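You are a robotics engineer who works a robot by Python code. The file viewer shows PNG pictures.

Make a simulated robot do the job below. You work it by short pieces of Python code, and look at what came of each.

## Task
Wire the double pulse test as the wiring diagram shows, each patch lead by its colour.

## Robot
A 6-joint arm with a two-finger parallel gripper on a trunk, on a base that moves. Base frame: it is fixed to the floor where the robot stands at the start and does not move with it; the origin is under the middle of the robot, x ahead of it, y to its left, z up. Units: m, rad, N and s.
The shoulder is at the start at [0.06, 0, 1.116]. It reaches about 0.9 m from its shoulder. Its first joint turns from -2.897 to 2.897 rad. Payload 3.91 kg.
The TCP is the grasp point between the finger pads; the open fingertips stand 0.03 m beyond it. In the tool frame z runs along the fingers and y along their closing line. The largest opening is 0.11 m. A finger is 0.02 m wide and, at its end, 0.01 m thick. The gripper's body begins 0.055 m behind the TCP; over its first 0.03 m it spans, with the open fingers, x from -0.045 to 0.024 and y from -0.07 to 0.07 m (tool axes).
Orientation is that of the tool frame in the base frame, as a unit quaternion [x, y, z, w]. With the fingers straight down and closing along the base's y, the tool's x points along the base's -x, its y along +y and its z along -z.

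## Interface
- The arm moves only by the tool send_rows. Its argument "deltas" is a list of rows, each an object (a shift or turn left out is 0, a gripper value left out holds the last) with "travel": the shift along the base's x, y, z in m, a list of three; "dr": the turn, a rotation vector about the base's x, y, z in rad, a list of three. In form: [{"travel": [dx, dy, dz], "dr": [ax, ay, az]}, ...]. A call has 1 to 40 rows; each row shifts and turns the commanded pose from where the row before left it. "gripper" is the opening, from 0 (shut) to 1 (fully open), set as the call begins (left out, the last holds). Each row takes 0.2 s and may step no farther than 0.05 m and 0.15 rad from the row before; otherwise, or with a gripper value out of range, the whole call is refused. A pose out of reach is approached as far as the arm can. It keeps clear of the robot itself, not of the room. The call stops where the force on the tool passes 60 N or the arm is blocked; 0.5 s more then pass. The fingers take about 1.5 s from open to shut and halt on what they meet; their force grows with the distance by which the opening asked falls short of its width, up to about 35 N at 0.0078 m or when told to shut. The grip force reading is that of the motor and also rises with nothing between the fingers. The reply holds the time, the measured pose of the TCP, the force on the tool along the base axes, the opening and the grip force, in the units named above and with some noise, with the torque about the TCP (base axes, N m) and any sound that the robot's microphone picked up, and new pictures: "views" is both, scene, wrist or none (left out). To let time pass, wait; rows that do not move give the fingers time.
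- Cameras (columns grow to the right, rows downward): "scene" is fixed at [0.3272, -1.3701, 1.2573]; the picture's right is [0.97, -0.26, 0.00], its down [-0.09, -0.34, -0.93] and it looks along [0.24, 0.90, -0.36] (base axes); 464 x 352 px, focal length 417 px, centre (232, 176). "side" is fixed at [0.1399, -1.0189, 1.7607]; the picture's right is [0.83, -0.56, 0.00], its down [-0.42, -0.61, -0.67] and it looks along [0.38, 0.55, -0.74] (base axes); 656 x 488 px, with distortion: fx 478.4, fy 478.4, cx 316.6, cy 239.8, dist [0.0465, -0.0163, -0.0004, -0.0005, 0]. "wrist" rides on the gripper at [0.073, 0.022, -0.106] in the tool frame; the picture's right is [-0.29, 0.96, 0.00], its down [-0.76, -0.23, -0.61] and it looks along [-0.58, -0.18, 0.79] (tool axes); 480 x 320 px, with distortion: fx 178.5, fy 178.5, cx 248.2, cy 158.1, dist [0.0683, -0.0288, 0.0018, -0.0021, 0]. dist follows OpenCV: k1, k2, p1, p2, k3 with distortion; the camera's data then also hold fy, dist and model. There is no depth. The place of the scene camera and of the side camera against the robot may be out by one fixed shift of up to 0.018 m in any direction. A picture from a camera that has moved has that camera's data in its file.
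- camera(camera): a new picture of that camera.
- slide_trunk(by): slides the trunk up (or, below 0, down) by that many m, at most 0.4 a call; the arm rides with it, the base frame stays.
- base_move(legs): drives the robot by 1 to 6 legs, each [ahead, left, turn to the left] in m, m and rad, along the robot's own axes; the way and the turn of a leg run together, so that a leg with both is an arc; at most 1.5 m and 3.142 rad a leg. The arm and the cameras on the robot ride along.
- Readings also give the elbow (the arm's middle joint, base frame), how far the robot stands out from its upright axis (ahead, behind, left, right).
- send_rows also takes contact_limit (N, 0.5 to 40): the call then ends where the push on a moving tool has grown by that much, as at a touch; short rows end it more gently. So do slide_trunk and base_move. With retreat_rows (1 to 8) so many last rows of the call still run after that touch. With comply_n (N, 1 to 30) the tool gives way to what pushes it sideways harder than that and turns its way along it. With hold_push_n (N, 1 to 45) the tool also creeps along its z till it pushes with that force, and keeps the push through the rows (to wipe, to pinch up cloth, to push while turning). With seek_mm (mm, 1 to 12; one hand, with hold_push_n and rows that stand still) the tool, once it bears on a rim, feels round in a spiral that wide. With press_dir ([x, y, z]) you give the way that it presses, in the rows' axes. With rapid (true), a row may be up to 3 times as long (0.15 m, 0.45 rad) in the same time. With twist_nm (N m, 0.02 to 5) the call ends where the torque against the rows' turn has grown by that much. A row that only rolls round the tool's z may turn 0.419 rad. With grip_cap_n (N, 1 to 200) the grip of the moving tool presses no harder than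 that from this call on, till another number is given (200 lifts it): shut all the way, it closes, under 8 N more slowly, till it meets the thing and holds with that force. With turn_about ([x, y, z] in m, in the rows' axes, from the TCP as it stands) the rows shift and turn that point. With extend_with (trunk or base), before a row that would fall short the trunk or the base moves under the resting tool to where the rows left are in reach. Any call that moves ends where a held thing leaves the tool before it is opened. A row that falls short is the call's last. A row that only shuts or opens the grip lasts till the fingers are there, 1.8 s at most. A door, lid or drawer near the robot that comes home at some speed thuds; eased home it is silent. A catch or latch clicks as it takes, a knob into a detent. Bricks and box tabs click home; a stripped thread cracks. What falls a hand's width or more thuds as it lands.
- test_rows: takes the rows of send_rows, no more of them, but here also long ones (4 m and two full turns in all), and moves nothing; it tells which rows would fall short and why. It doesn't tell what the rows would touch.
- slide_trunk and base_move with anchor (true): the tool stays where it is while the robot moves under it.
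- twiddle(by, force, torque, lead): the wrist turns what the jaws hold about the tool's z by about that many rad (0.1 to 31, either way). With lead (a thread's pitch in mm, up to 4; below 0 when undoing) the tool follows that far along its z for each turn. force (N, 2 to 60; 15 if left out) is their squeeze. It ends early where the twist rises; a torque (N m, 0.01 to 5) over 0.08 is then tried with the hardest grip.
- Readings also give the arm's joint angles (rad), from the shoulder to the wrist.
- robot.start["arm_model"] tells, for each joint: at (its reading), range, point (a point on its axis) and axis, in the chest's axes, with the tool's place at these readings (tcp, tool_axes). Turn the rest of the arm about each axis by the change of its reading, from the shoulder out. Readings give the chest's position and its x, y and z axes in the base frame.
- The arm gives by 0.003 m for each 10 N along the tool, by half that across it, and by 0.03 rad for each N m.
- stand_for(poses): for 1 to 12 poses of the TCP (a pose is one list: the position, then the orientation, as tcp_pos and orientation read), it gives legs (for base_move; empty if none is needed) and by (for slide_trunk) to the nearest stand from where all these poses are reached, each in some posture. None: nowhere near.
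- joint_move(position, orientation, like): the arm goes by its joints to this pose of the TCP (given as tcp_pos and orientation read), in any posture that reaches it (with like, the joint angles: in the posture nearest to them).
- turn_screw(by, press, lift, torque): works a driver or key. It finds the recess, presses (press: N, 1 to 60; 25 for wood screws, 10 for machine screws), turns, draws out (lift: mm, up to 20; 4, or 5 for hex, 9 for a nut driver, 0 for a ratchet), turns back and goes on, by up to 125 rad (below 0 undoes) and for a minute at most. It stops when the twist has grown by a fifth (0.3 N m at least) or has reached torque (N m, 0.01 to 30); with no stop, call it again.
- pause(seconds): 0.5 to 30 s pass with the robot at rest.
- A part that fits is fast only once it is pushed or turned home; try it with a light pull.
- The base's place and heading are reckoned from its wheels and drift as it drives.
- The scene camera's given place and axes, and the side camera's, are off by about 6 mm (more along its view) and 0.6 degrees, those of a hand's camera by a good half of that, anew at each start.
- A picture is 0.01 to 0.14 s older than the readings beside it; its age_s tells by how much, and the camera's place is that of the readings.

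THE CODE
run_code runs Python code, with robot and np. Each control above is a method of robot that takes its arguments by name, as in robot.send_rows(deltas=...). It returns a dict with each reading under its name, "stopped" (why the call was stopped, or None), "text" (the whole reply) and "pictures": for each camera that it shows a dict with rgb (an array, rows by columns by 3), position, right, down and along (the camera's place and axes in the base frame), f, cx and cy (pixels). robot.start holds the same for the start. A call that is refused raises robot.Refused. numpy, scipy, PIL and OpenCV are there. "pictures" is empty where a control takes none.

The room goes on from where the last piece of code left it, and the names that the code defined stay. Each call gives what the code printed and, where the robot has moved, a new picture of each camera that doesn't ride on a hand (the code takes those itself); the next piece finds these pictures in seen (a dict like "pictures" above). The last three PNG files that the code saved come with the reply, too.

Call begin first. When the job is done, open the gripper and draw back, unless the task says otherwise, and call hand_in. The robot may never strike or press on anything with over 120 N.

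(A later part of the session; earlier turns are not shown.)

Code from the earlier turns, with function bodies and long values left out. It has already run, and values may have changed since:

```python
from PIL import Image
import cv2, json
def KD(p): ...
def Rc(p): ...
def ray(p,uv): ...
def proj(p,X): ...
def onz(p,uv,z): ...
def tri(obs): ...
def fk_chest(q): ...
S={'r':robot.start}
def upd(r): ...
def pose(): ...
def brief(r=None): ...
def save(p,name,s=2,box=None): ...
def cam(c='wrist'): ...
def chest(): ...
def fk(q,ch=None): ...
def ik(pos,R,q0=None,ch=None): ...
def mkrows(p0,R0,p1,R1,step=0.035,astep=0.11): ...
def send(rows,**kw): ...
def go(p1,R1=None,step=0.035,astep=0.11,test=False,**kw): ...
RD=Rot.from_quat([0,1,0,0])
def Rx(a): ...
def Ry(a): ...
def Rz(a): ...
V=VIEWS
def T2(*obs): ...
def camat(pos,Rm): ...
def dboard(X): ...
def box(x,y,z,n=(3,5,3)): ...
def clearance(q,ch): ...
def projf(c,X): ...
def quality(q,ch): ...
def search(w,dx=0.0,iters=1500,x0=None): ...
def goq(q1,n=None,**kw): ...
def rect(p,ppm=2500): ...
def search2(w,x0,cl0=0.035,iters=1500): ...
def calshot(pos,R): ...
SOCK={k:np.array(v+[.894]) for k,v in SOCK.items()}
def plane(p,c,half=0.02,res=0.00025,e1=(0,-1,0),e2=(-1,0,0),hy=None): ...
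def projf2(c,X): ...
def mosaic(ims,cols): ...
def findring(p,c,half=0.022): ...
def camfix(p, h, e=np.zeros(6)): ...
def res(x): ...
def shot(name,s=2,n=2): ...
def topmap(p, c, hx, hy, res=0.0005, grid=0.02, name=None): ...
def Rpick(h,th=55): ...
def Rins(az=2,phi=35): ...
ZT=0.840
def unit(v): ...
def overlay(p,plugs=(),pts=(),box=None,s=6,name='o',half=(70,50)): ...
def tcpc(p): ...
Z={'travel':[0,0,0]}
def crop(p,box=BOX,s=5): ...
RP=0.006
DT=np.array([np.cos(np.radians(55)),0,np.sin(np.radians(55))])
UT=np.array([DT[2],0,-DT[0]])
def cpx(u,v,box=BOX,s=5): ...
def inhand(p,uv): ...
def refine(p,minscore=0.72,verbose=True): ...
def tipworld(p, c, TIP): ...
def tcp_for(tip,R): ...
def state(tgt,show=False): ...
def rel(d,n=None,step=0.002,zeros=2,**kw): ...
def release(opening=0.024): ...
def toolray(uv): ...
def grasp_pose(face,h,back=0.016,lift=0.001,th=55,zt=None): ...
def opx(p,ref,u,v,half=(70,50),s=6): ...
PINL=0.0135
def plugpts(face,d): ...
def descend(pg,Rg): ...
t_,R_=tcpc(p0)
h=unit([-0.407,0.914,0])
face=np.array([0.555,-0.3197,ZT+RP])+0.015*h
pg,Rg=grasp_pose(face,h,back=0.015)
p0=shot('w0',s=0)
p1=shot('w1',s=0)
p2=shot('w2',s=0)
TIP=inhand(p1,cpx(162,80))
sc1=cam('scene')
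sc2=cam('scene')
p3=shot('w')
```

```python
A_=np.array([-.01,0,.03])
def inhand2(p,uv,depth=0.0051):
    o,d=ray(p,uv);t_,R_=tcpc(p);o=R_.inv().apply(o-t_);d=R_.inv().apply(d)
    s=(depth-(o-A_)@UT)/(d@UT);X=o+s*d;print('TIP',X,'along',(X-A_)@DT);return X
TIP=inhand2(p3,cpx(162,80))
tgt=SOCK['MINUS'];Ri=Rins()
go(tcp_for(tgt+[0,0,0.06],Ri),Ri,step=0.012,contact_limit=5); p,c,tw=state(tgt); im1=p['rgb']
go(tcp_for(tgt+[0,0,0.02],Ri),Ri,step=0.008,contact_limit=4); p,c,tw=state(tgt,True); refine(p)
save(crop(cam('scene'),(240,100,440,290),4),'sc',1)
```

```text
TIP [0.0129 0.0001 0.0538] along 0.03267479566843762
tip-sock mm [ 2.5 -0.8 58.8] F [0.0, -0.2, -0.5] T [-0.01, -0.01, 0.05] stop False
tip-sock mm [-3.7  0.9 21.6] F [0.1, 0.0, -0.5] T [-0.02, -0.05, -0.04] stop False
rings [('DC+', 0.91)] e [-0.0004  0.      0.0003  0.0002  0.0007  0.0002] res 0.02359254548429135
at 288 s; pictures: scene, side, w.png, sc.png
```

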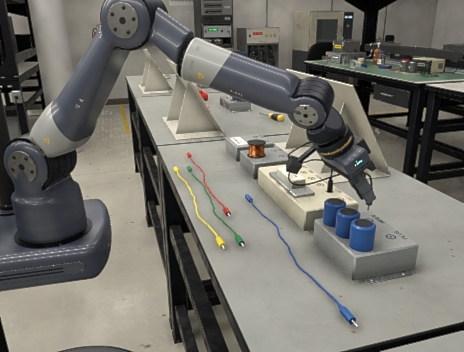

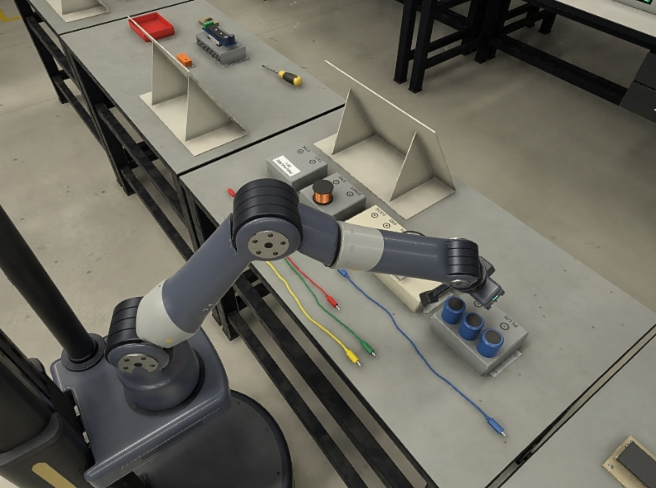

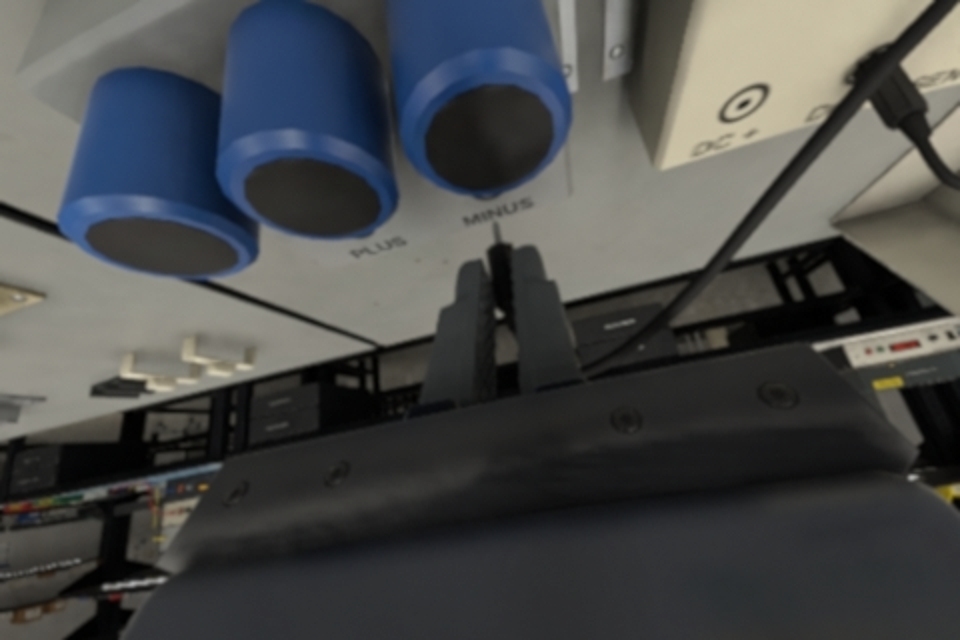

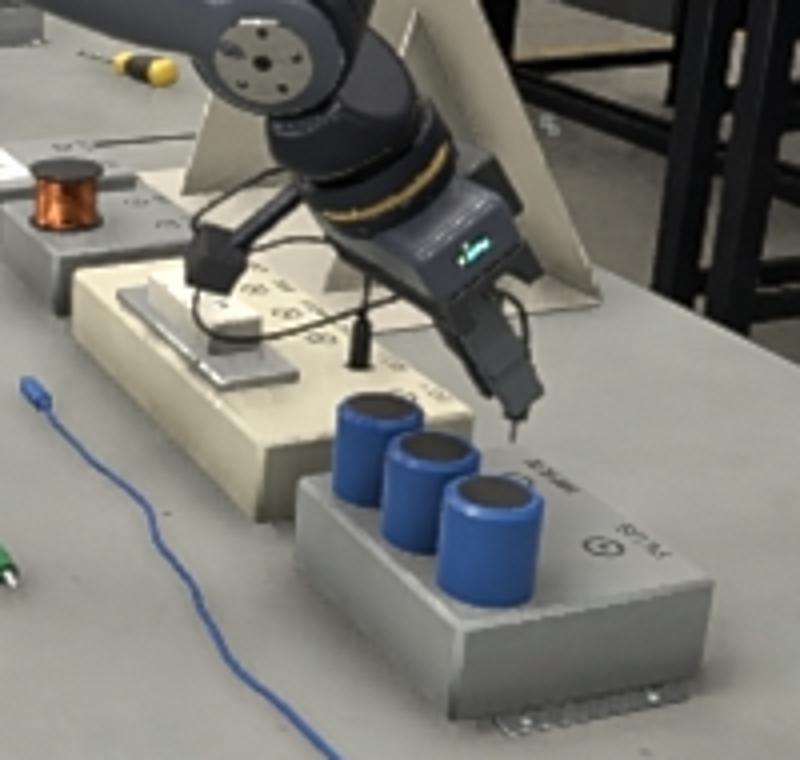

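```python
def Fm(): return np.array(S['r'].get('mean force',S['r']['contact_force']))
def align(tgt,hz=0.004):
    p,c,tw=state(tgt)
    for i,g in enumerate((1.0,0.6,0.5)):
        d=tgt+[0,0,hz+(0.004 if i==0 else 0)]-tw; d[:2]*=g
        r=rel(d,step=0.003,zeros=2,contact_limit=4); p,c,tw=state(tgt)
        if r['stopped']: return False
    return True
def enter(tgt):
    ims=[]
    for i in range(7):
        F=Fm(); lat=F[:2]*0.00013*(np.abs(F[:2])>1)
        r=rel([*lat,-0.002],step=0.0008,zeros=3,contact_limit=5); p,c,tw=state(tgt); ims.append(crop(p))
        dep=(tgt-tw)[2]
        if dep>0.0045: return True,ims
        if Fm()[2]>5.5 and dep<0.003: return False,ims
    return False,ims
print(align(tgt))
ok,ims=enter(tgt); print(ok)
save(crop(cam('scene'),(240,100,440,290),4),'sc',1); shot('w');
```

```text
tip-sock mm [-3.7  0.9 21.6] F [0.1, 0.0, -0.5] T [-0.02, -0.05, -0.04] stop False
tip-sock mm [ 0.1 -0.8  9.8] F [-0.1, 0.1, -0.3] T [0.0, 0.0, 0.02] stop False
tip-sock mm [1.6 0.4 2.5] F [0.4, 0.6, 0.4] T [0.02, 0.0, -0.01] stop False
tip-sock mm [0.8 0.1 3.9] F [-0.6, -0.4, -0.5] T [-0.01, -0.04, -0.01] stop False
True
tip-sock mm [-1.  -1.8  2.8] F [-1.1, 0.3, -0.7] T [0.0, 0.04, -0.03] stop False
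tip-sock mm [-0.2 -0.9 -0.1] F [0.7, -0.2, 0.0] T [-0.02, -0.02, -0.02] stop False
tip-sock mm [-0.5  0.1 -1.8] F [0.2, -0.9, 0.6] T [-0.01, -0.1, 0.0] stop False
tip-sock mm [ 0.2  0.3 -3.8] F [-0.4, 0.2, 2.9] T [-0.03, -0.11, 0.0] stop False
tip-sock mm [-0.1  0.2 -4.1] F [0.3, -0.5, 3.3] T [0.01, -0.06, -0.01] stop False
tip-sock mm [-1.  -0.5 -6.1] F [0.2, -1.3, 2.9] T [-0.06, -0.04, -0.05] stop False
True
at 300 s; pictures: scene, side, sc.png, w.png
```

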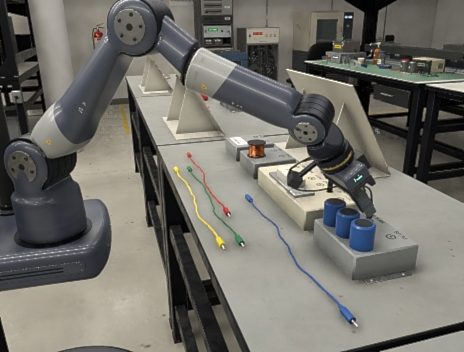

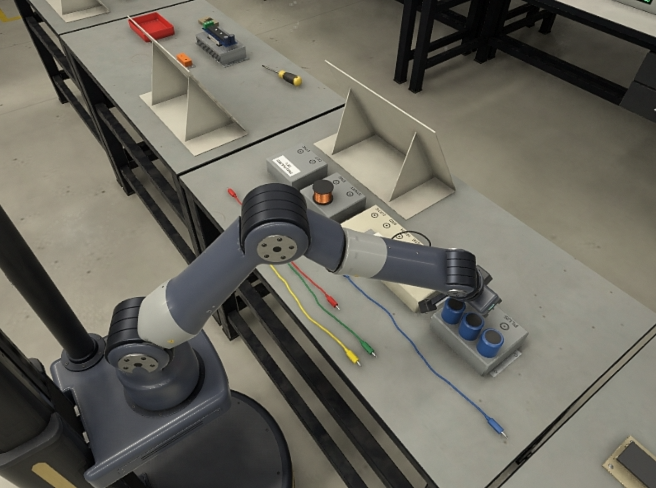

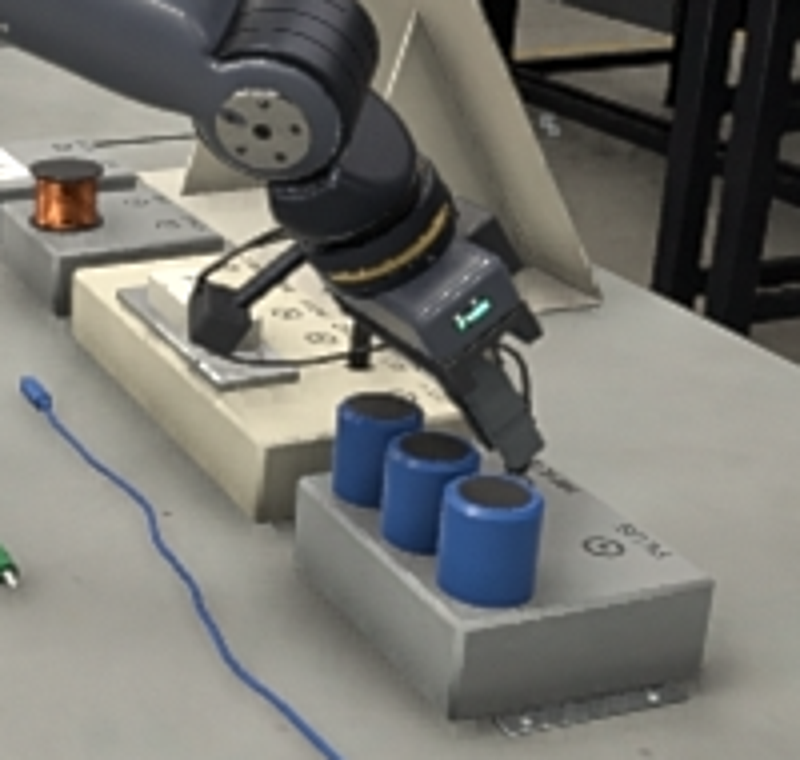

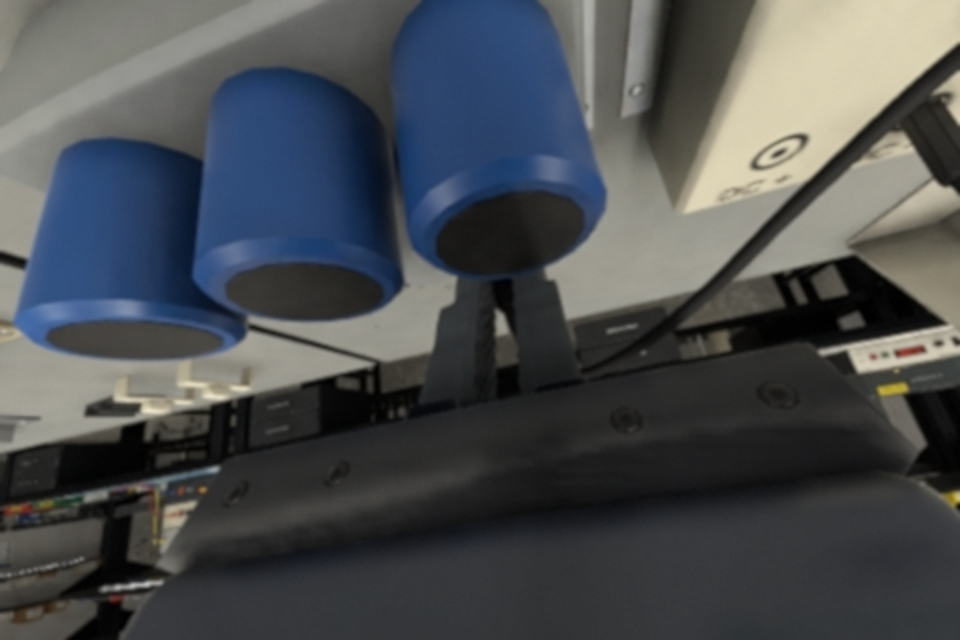

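```python
def seat(tgt,fmax=18):
    for i in range(12):
        F=Fm()
        if F[2]>fmax: break
        r=rel([F[0]*0.00013,F[1]*0.00013,-0.002],step=0.0008,zeros=3,contact_limit=8); p,c,tw=state(tgt)
    d0=(tgt-tw)[2]
    print('-- unload')
    for i in range(10):
        F=Fm()
        if F[2]<-2.0: break
        r=rel([F[0]*0.0001,F[1]*0.0001,min(0.004,0.00035*(F[2]+3.5))],step=0.001,zeros=3); p,c,tw=state(tgt)
    d1=(tgt-tw)[2]
    rel([0,0,-0.0025],step=0.001,zeros=3); p,c,tw=state(tgt)
    return d0,d1
print(seat(tgt))
```

```text
tip-sock mm [-2.1 -1.3 -6.6] F [-1.8, 1.3, 5.6] T [0.03, -0.05, 0.06] stop False
tip-sock mm [-0.2  0.2 -8.8] F [-1.0, 2.2, 8.4] T [0.06, -0.07, 0.01] stop False
tip-sock mm [-0.4 -0.  -8.9] F [-1.9, 1.9, 9.1] T [0.08, -0.1, 0.06] stop False
tip-sock mm [ -0.2   0.1 -12.4] F [-0.6, -0.2, 8.6] T [-0.01, -0.16, 0.0] stop False
tip-sock mm [ -0.5  -0.  -13.6] F [-2.7, 1.6, 10.3] T [0.04, -0.14, 0.03] stop False
tip-sock mm [ -0.6  -0.3 -13.4] F [-1.0, -1.7, 13.5] T [-0.02, -0.24, -0.01] stop False
tip-sock mm [  0.2   0.1 -13.8] F [-1.6, -0.4, 15.7] T [-0.05, -0.3, 0.02] stop False
tip-sock mm [ -1.   -0.6 -13.3] F [-0.5, 2.7, 19.9] T [0.06, -0.33, 0.05] stop False
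-- unload
tip-sock mm [ -0.6  -0.3 -13.3] F [1.5, 1.1, 13.4] T [0.01, -0.35, -0.01] stop False
tip-sock mm [ -1.1  -0.5 -13.2] F [2.9, -0.5, 7.7] T [-0.01, -0.28, -0.02] stop False
tip-sock mm [ -1.1  -0.3 -13.1] F [-0.1, -0.9, 0.7] T [-0.05, -0.07, 0.02] stop False
tip-sock mm [ -0.9  -0.1 -13.4] F [0.0, -0.6, -5.9] T [-0.06, 0.04, -0.03] stop False
tip-sock mm [ -0.9  -0.2 -13.3] F [-1.0, -1.9, 1.8] T [-0.12, -0.01, -0.02] stop False
(np.float64(0.013284693868690911), np.float64(0.013355290442070844))
at 319 s; pictures: scene, side
```

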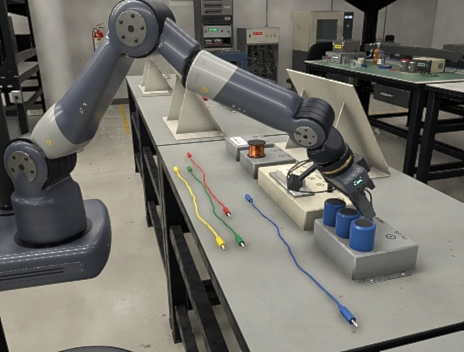

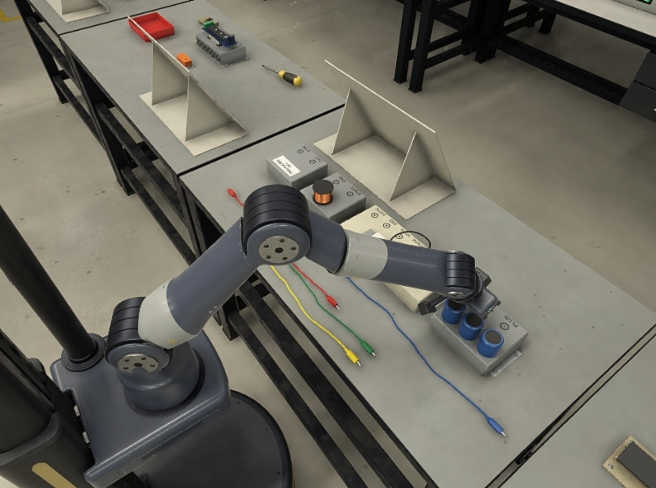

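```python
release(); shot('w')
go([0.68,-0.62,1.13],Rz(17)*Ry(5)*RD,contact_limit=5); send([Z],gripper=1); p=shot('w2')
save(crop(cam('side'),(300,170,560,400),4),'sc',1)
```

```text
t 319.8 pos [0.7513, -0.7333, 0.927] q [-0.015, 0.955, 0.003, 0.298] F [-0.1, 0.0, 0.7] T [0.01, 0.0, -0.02] open 0.024 gf 0.1 stop None
t 322.4 pos [0.7266, -0.7348, 0.96] q [-0.015, 0.955, 0.003, 0.298] F [0.0, -0.5, 0.0] T [0.0, 0.0, 0.0] open 0.024 gf 0.0 stop None
at 332 s; pictures: scene, side, w.png, w2.png, sc.png
```

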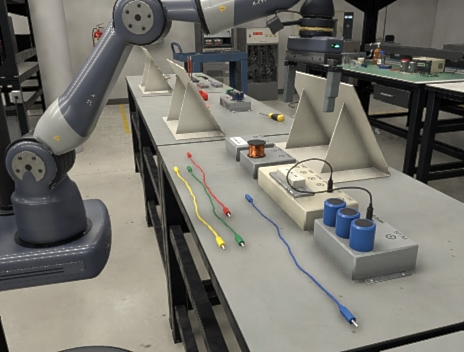

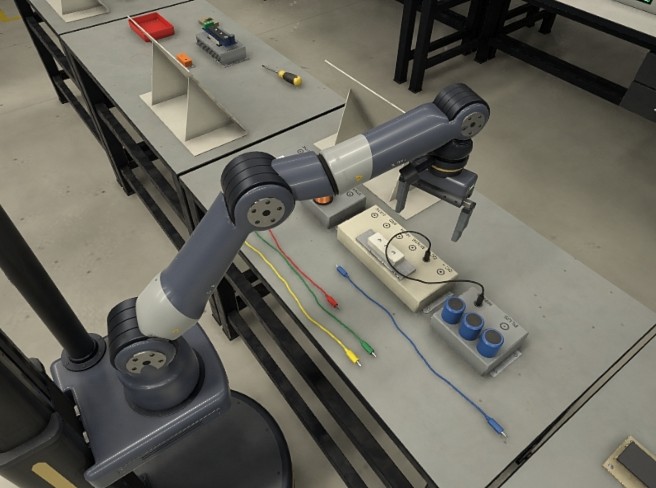

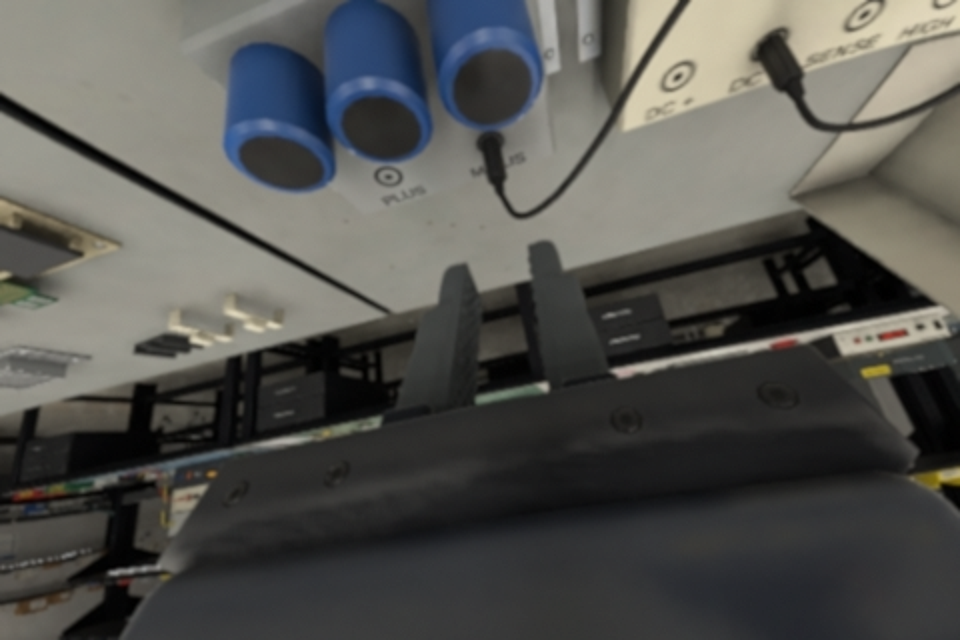

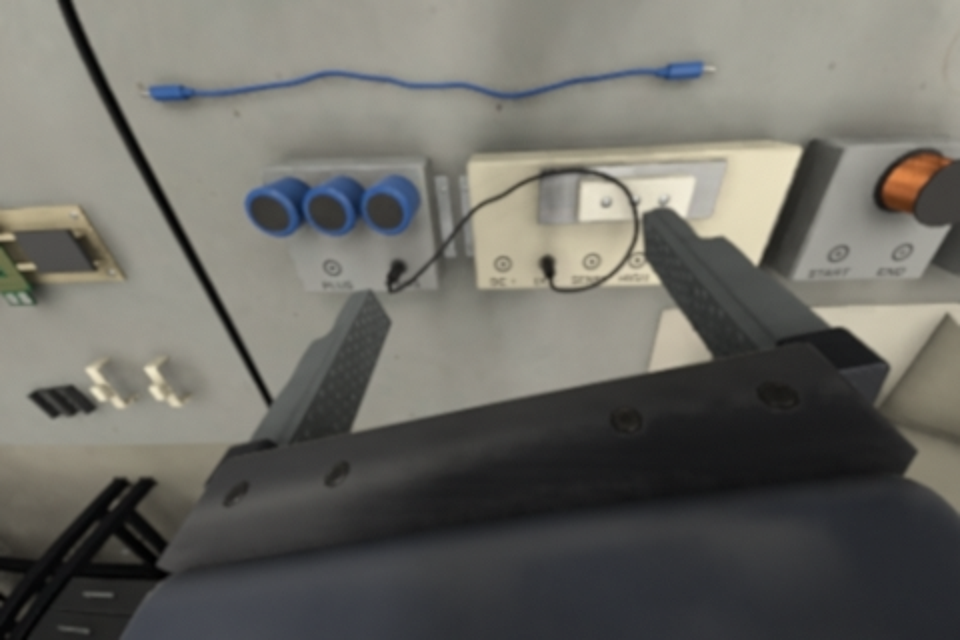

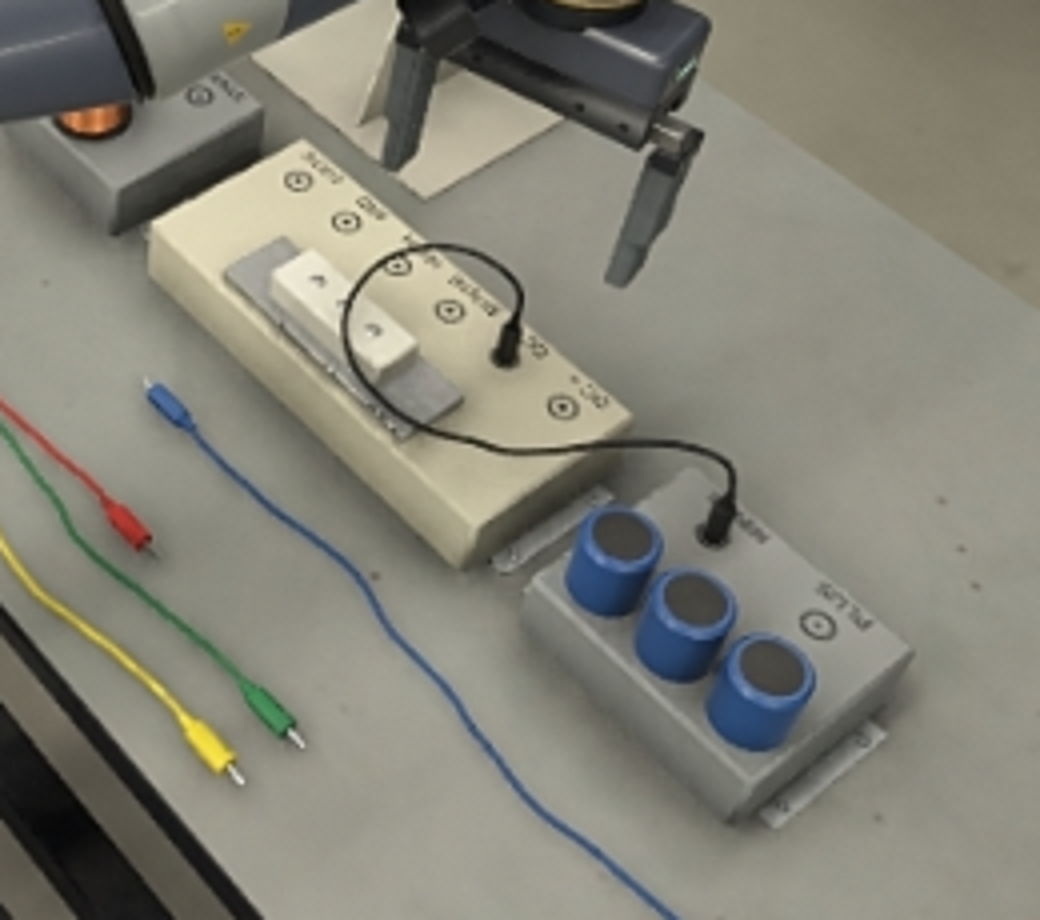

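```python
from scipy.optimize import minimize
def colourness(rgb,col):
    f=rgb.astype(np.float32)+8;r,g,b=f[...,0],f[...,1],f[...,2];s=r+g+b
    m={'green':(g-r)/s/0.25,'red':(r-g)/s/0.35,'blue':(b-r)/s/0.25,'yellow':((r+g)/2-b)/s/0.3}[col]
    return np.clip(m,0,1)
def fitplug(p,face,h,col,z=None):
    z=ZT+RP if z is None else z
    u=projf2(p,face)[0][0].astype(int);bx=np.array([u[0]-45,u[1]-45]);s=4
    im=np.array(Image.fromarray(p['rgb']).crop((*bx,*(bx+90))).resize((360,360),Image.BICUBIC));M=colourness(im,col)
    M=np.clip(M/np.percentile(M[M>0.3],70),0,1)-0.55
    def sc(x):
        d=np.array([np.cos(x[2]*50),np.sin(x[2]*50),0]);f=np.array([x[0],x[1],z])
        a=np.array([-d[1],d[0],0]);t=np.linspace(0,2*np.pi,16)[:,None];c=np.cos(t)*a+np.sin(t)*[0,0,1]
        m=np.zeros((360,360),np.uint8)
        for X in (np.vstack([f+.0058*c,f-.027*d+.0058*c]),np.vstack([f-.027*d+.004*c,f-.036*d+.003*c])):
            cv2.fillConvexPoly(m,cv2.convexHull((((projf2(p,X)[0]-bx+.5)*s-.5)*16).astype(np.int32)),255,cv2.LINE_AA,4)
        return -(M*m).sum()/255
    x=np.array([face[0],face[1],np.arctan2(h[1],h[0])/50])
    for k in range(2): x=minimize(sc,x,method='Nelder-Mead',options=dict(initial_simplex=np.vstack([x,x+np.eye(3)*0.003]),xatol=2e-5,fatol=0.5)).x
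    f=np.array([x[0],x[1],z]);d=np.array([np.cos(x[2]*50),np.sin(x[2]*50),0]);print('fit',f,d);return f,d
def hover(face,h,col,th=55,dz=0.045,op=0.026,via=0.13):
    pg,Rg=grasp_pose(face,h,th=th)
    go(pg+[0,0,via],Rg,gripper=op/0.11); go(pg+[0,0,dz],Rg,step=0.012,contact_limit=5); brief()
    p=shot('w'); f,d=fitplug(p,np.array([face[0],face[1],ZT+RP]),h,col); overlay(p,[(f,d)]); return f,d
go([0.56,-0.6,1.08],Rz(60)*RD)
face,h=hover([0.528,-0.680],[0.05,-1],'green')
```

```text
t 340.4 pos [0.528, -0.6468, 0.9109] q [0.641, -0.613, 0.335, 0.317] F [-0.2, -0.3, 1.1] T [0.0, 0.01, 0.0] open 0.0265 gf 0.1 stop None
fit [ 0.5257 -0.6765  0.846 ] [ 0.0644 -0.9979  0.    ]
at 340 s; pictures: scene, side, w.png, o.png
```

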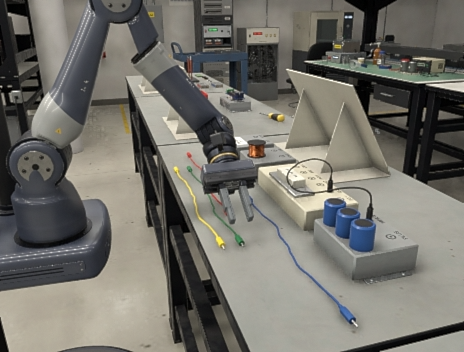

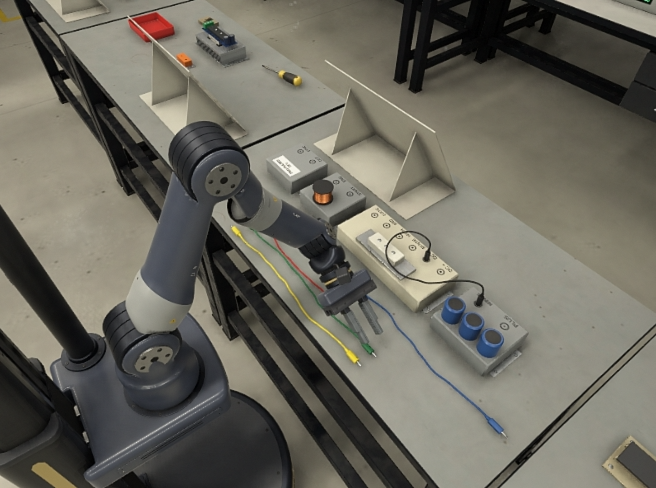

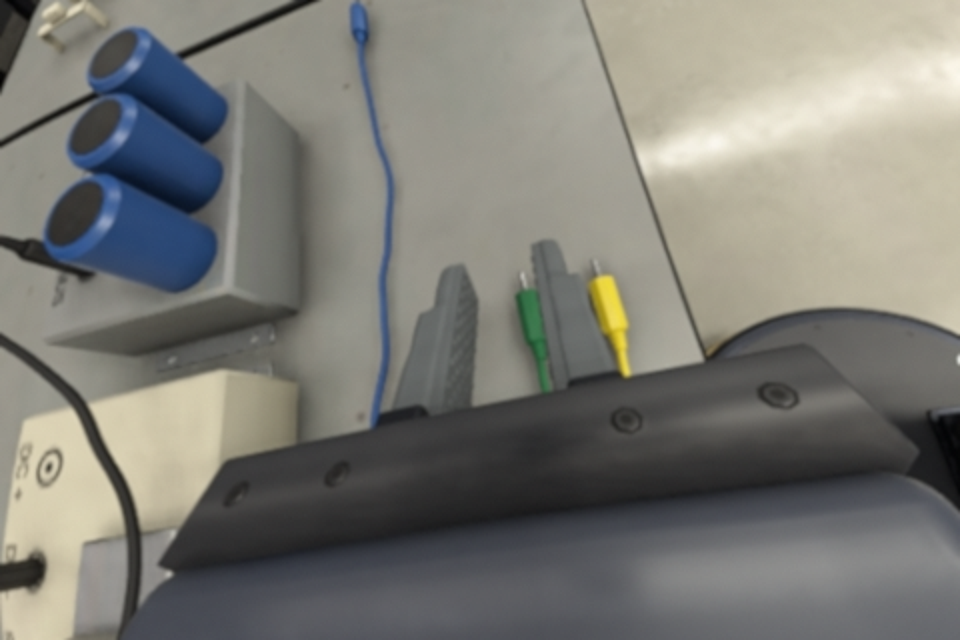

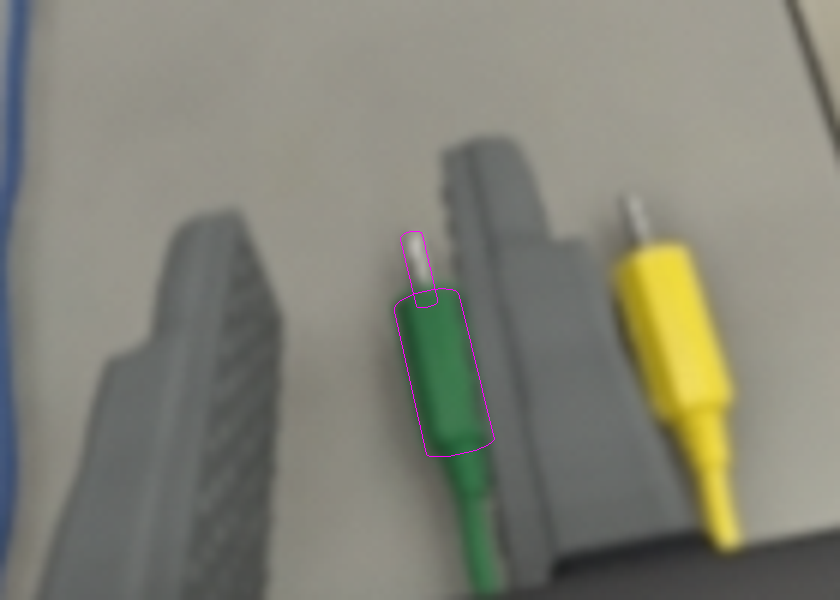

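```python
def grab(face,h,col,back=0.0165,hg=None,th=55):
    hg=h if hg is None else unit(hg)
    f2=face-h*(back+0.002)+hg*(back+0.002)
    pg,Rg=grasp_pose(f2,hg,back=back,th=th)
    go(pg+[0,0,0.015],Rg,step=0.008,astep=0.05,contact_limit=4)
    go(pg+[0,0,0.006],Rg,step=0.004,contact_limit=4)
    if S['r']['stopped']: brief(); return None
    p=shot('w0',s=0); f,d=fitplug(p,face,h,col); t_,R_=tcpc(p); A=t_+R_.apply(A_)
    e=(f-d*back)-A; e[2]=0; print('corr',e)
    if np.linalg.norm(e)>0.006: overlay(p,[(f,d)]); return None
    rel(e,step=0.002,zeros=1)
    r=rel([0,0,-0.010],step=0.0008,zeros=0,contact_limit=2.2); print('touch dz',pose()[0]-pg,bool(r['stopped']))
    rel([0,0,0.0012],zeros=1); p0=shot('w0',s=0)
    send([Z]*4,gripper=0); brief(); p1=shot('w1',s=0)
    rel([0,0,0.03],step=0.006); p2=shot('w2',s=0)
    save(np.hstack([crop(x) for x in (p0,p1,p2)]),'m',1); return p1
p1=grab(face,h,'green')
```

```text
fit [ 0.5249 -0.6769  0.846 ] [ 0.0694 -0.9976  0.    ]
corr [0.0014 0.0009 0.    ]
touch dz [-0.0003  0.0024 -0.0008] True
t 348.8 pos [0.5232, -0.6406, 0.867] q [0.647, -0.607, 0.334, 0.317] F [1.3, 0.4, 1.3] T [0.0, -0.03, 0.02] open 0.0108 gf 34.7 stop None
at 350 s; pictures: scene, side, m.png
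```

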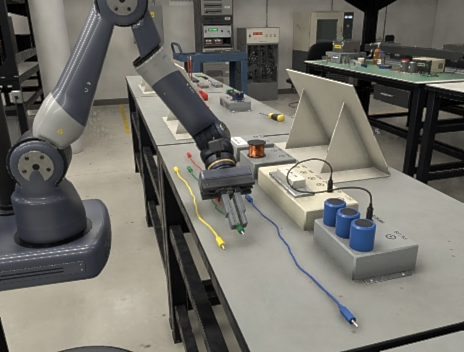

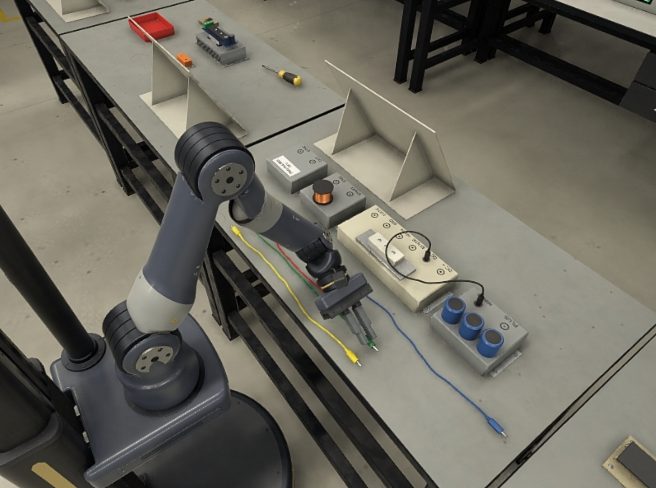

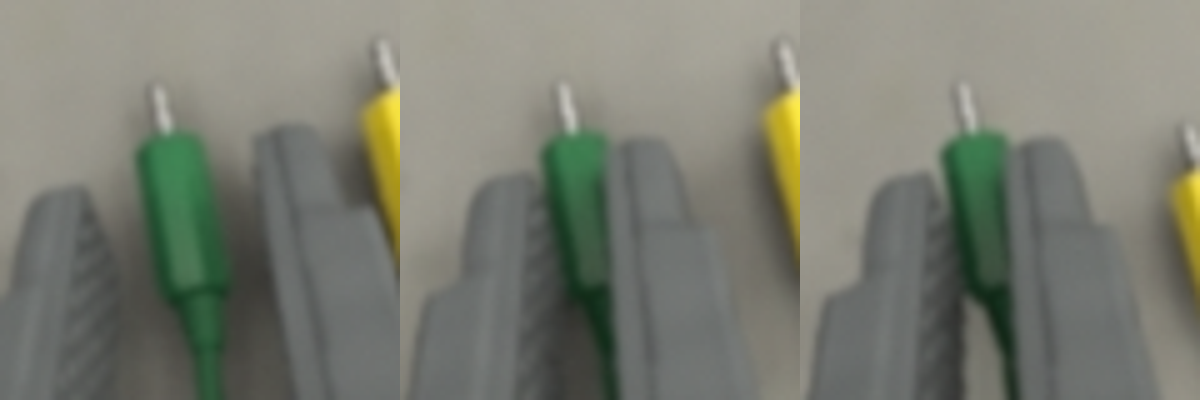

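```python
TIP=inhand2(p1,cpx(162,82))
tgt=SOCK['GATE'];Ri=Rins()
go([0.54,-0.57,0.98],step=0.02)
go([0.65,-0.45,1.0],Ri,step=0.02,astep=0.08); brief()
go(tcp_for(tgt+[0,0,0.05],Ri),Ri,step=0.012,contact_limit=5)
go(tcp_for(tgt+[0,0,0.02],Ri),Ri,step=0.008,contact_limit=4); p,c,tw=state(tgt,True)
overlay(c,[(tw+[0,0,PINL],[0,0,-1])],[tgt],half=(50,40),s=8);
```

```text
TIP [0.0127 0.0001 0.0535] along 0.0322825075715934
t 358.4 pos [0.6511, -0.4496, 1.0004] q [-0.016, 0.955, 0.003, 0.298] F [0.0, 0.1, 0.6] T [-0.01, 0.03, -0.01] open 0.0108 gf 35.0 stop None
tip-sock mm [ 0.5  0.9 20.2] F [-0.7, -0.9, -0.2] T [0.01, 0.02, 0.03] stop False
at 365 s; pictures: scene, side, w.png, o.png
```

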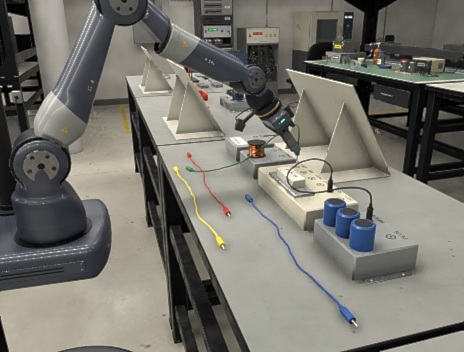

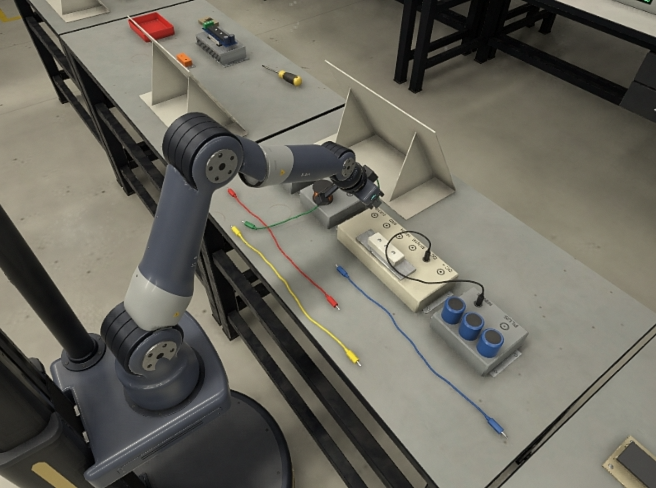

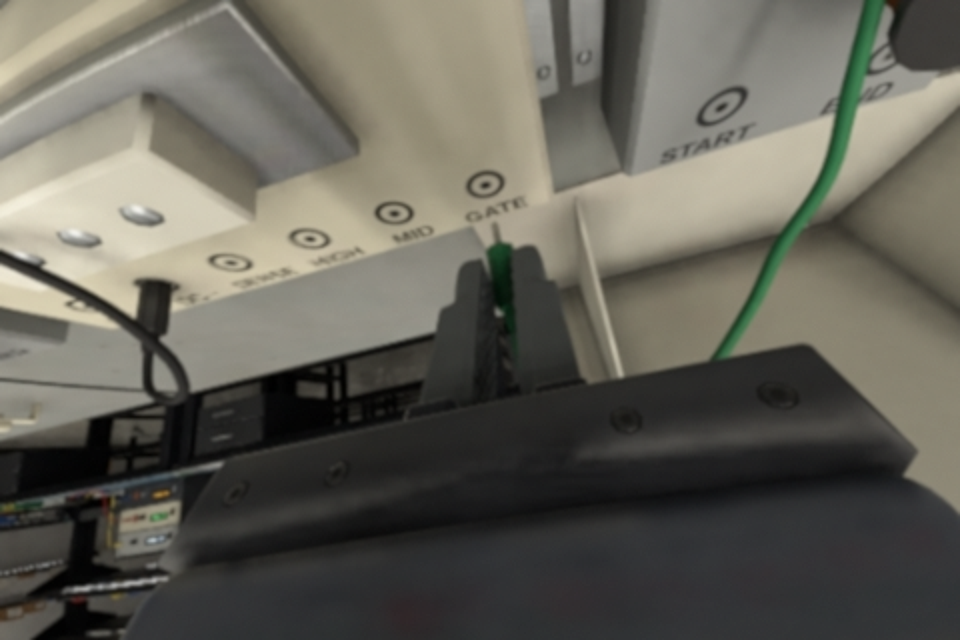

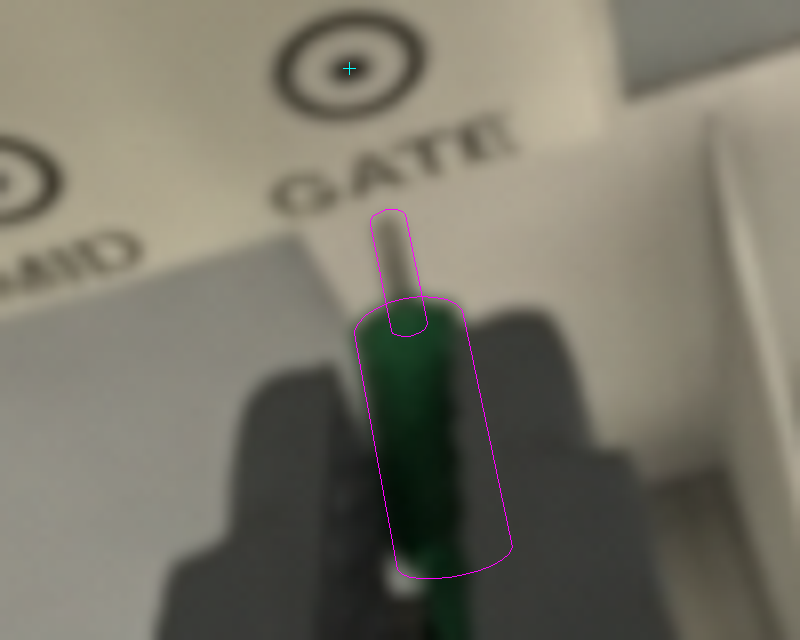

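```python
def seat(tgt,fmax=17):
    for i in range(12):
        F=Fm()
        if F[2]>fmax: break
        r=rel([F[0]*0.00013,F[1]*0.00013,-0.002],step=0.0008,zeros=3,contact_limit=8); p,c,tw=state(tgt)
    d0=(tgt-tw)[2]
    print('-- unload')
    for i in range(12):
        F=Fm()
        if F[2]<-1.8: break
        r=rel([F[0]*0.0001,F[1]*0.0001,0.003 if F[2]>8 else (0.0015 if F[2]>3 else 0.0008)],step=0.001,zeros=3); p,c,tw=state(tgt)
    d1=(tgt-tw)[2]
    rel([0,0,-0.0025],step=0.001,zeros=3); p,c,tw=state(tgt)
    return d0,d1
def plug_in(tgt):
    if not align(tgt): print('align stopped'); return False
    ok,ims=enter(tgt)
    if not ok: print('not entered'); save(mosaic(ims,3),'m',1); return False
    d0,d1=seat(tgt); print('depths',d0,d1); save(crop(V['w']),'m',1)
    return min(d0,d1)>0.012
ok=plug_in(tgt); print(ok)
```

```text
tip-sock mm [ 0.3  1.  20.4] F [-0.7, -0.9, -0.2] T [0.01, 0.02, 0.03] stop False
tip-sock mm [ 0.6 -1.5  7.5] F [0.3, -0.1, 0.2] T [0.0, 0.0, -0.02] stop False
tip-sock mm [ 0.2 -0.3  3.4] F [0.1, 0.2, -0.5] T [0.01, 0.02, 0.01] stop False
tip-sock mm [0.6 0.2 4.6] F [0.1, -0.3, -0.3] T [-0.01, 0.02, -0.02] stop False
tip-sock mm [-0.1 -0.3  1.8] F [0.9, -0.1, 0.5] T [0.02, -0.03, 0.0] stop False
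tip-sock mm [-0.4 -0.4  0.6] F [-0.6, -0.3, -0.4] T [0.01, -0.02, 0.03] stop False
tip-sock mm [-0.3  0.2 -0.6] F [-0.8, 0.7, 1.3] T [0.03, 0.06, 0.0] stop False
tip-sock mm [-0.7  0.2 -3. ] F [-1.7, 0.8, 2.5] T [0.05, 0.04, 0.03] stop False
tip-sock mm [-0.6  0.1 -3.8] F [-1.0, 0.9, 4.3] T [0.01, -0.1, -0.02] stop False
tip-sock mm [-0.6  0.2 -6.2] F [-2.1, 2.0, 4.0] T [0.05, 0.0, 0.01] stop False
tip-sock mm [-0.7  0.2 -6.8] F [0.1, 0.9, 6.1] T [0.04, -0.06, 0.01] stop False
tip-sock mm [-0.5  0.1 -7.8] F [-2.2, -0.1, 7.2] T [0.02, -0.05, 0.02] stop False
tip-sock mm [-0.6  0.1 -8.5] F [-0.7, -0.7, 10.7] T [0.01, -0.16, 0.05] stop False
tip-sock mm [ -0.5   0.1 -11.8] F [0.3, 2.5, 8.1] T [0.14, -0.15, 0.01] stop False
tip-sock mm [ -0.5   0.  -12.8] F [-1.2, -0.5, 9.2] T [0.0, -0.17, 0.02] stop False
tip-sock mm [ -0.6  -0.  -12.9] F [-2.7, -2.7, 14.2] T [-0.12, -0.26, -0.02] stop False
tip-sock mm [ -0.6   0.1 -12.9] F [-2.7, -2.6, 18.4] T [-0.05, -0.32, -0.04] stop False
-- unload
tip-sock mm [ -0.5  -0.  -13. ] F [-0.8, -0.1, 11.8] T [0.03, -0.3, 0.0] stop False
tip-sock mm [ -0.4   0.  -13. ] F [1.8, -2.5, 6.5] T [-0.1, -0.27, -0.07] stop False
tip-sock mm [ -0.6   0.2 -13. ] F [-1.0, -1.3, 5.2] T [-0.08, -0.15, -0.02] stop False
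tip-sock mm [ -0.5   0.1 -12.9] F [0.6, 0.3, 1.9] T [-0.02, -0.16, -0.01] stop False
tip-sock mm [ -0.7   0.  -12.9] F [2.2, 0.7, 0.0] T [0.02, -0.13, 0.0] stop False
tip-sock mm [ -0.7   0.1 -12.8] F [-2.0, 1.1, -3.1] T [0.04, 0.04, -0.02] stop False
tip-sock mm [ -0.6   0.1 -12.9] F [-0.2, 0.4, 2.2] T [0.03, -0.01, 0.01] stop False
depths 0.012884838533567478 0.012818710072051376
True
at 395 s; pictures: scene, side, m.png
```

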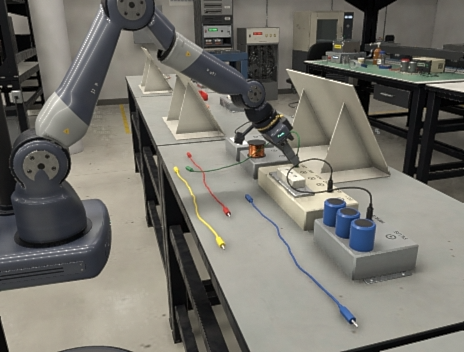

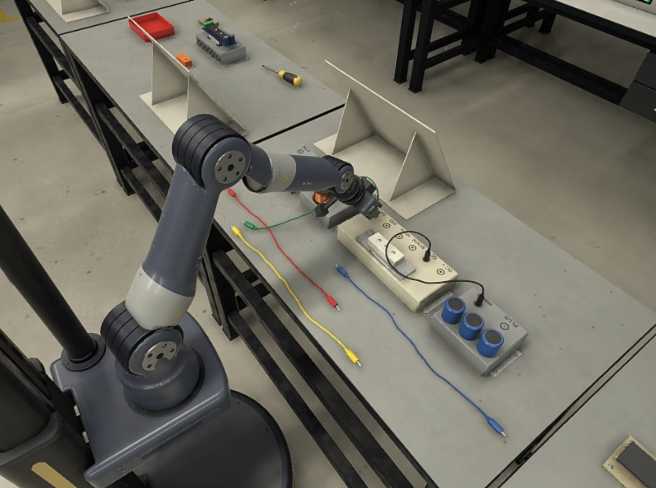

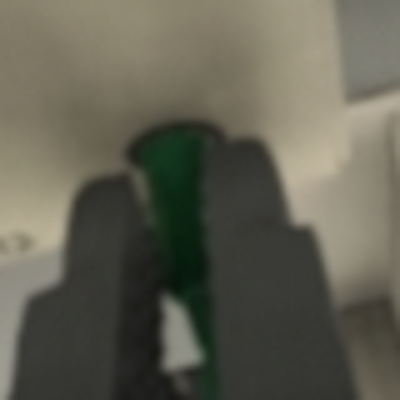

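```python
release()
go([0.56,-0.28,1.06],Rz(17)*Ry(10)*RD,contact_limit=None) if False else go([0.56,-0.28,1.06],Rz(17)*Ry(10)*RD)
send([Z]*3,gripper=1); p=shot('w2'); topmap(p,[0.56,-0.28,0.846],0.14,0.26,grid=0.04,name='t');
```

```text
t 396.6 pos [0.7389, -0.3944, 0.9268] q [-0.017, 0.954, 0.006, 0.3] F [0.1, 0.8, 0.1] T [0.0, -0.03, -0.01] open 0.0237 gf 0.0 stop None
t 399.4 pos [0.7166, -0.3948, 0.9597] q [-0.017, 0.954, 0.006, 0.3] F [0.3, -0.3, 0.0] T [-0.03, -0.02, 0.01] open 0.0237 gf 0.1 stop None
at 405 s; pictures: scene, side, w2.png, t.png
```

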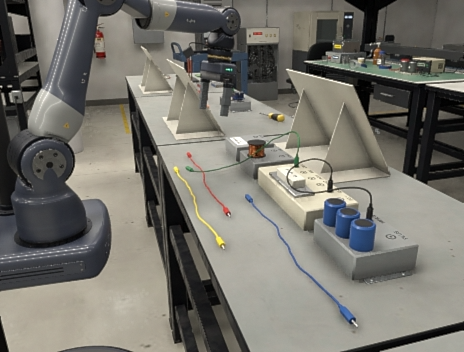

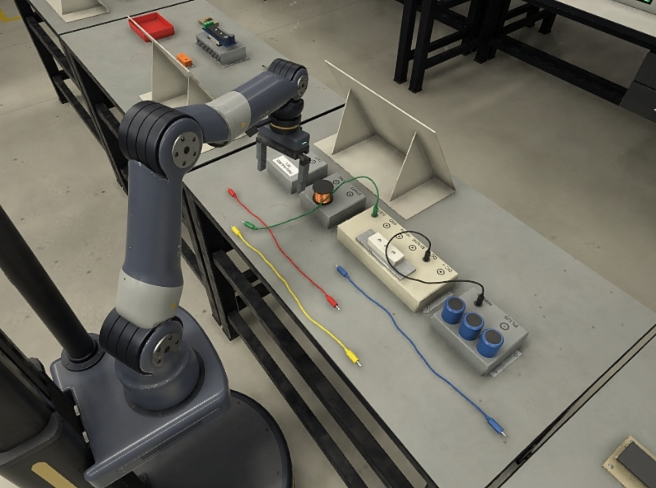

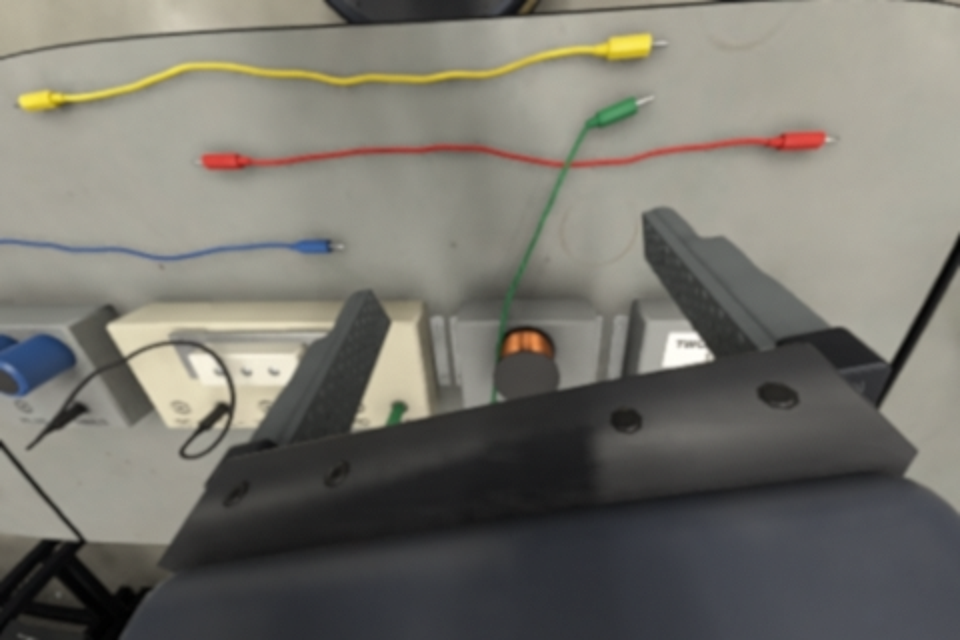

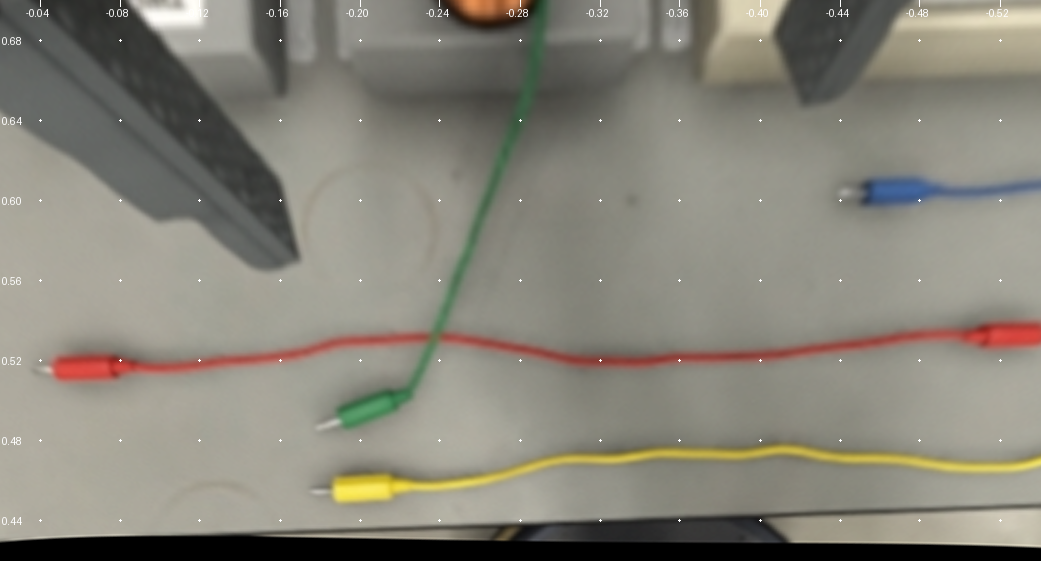

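```python
face,h=hover([0.490,-0.190],[-0.37,0.93],'green')
```

```text
t 412.6 pos [0.5029, -0.2244, 0.9111] q [0.497, 0.734, 0.261, -0.384] F [0.4, 0.6, 1.1] T [0.03, 0.01, -0.01] open 0.0264 gf 0.0 stop None
fit [ 0.4923 -0.1913  0.846 ] [-0.3615  0.9324  0.    ]
at 413 s; pictures: scene, side, w.png, o.png
```

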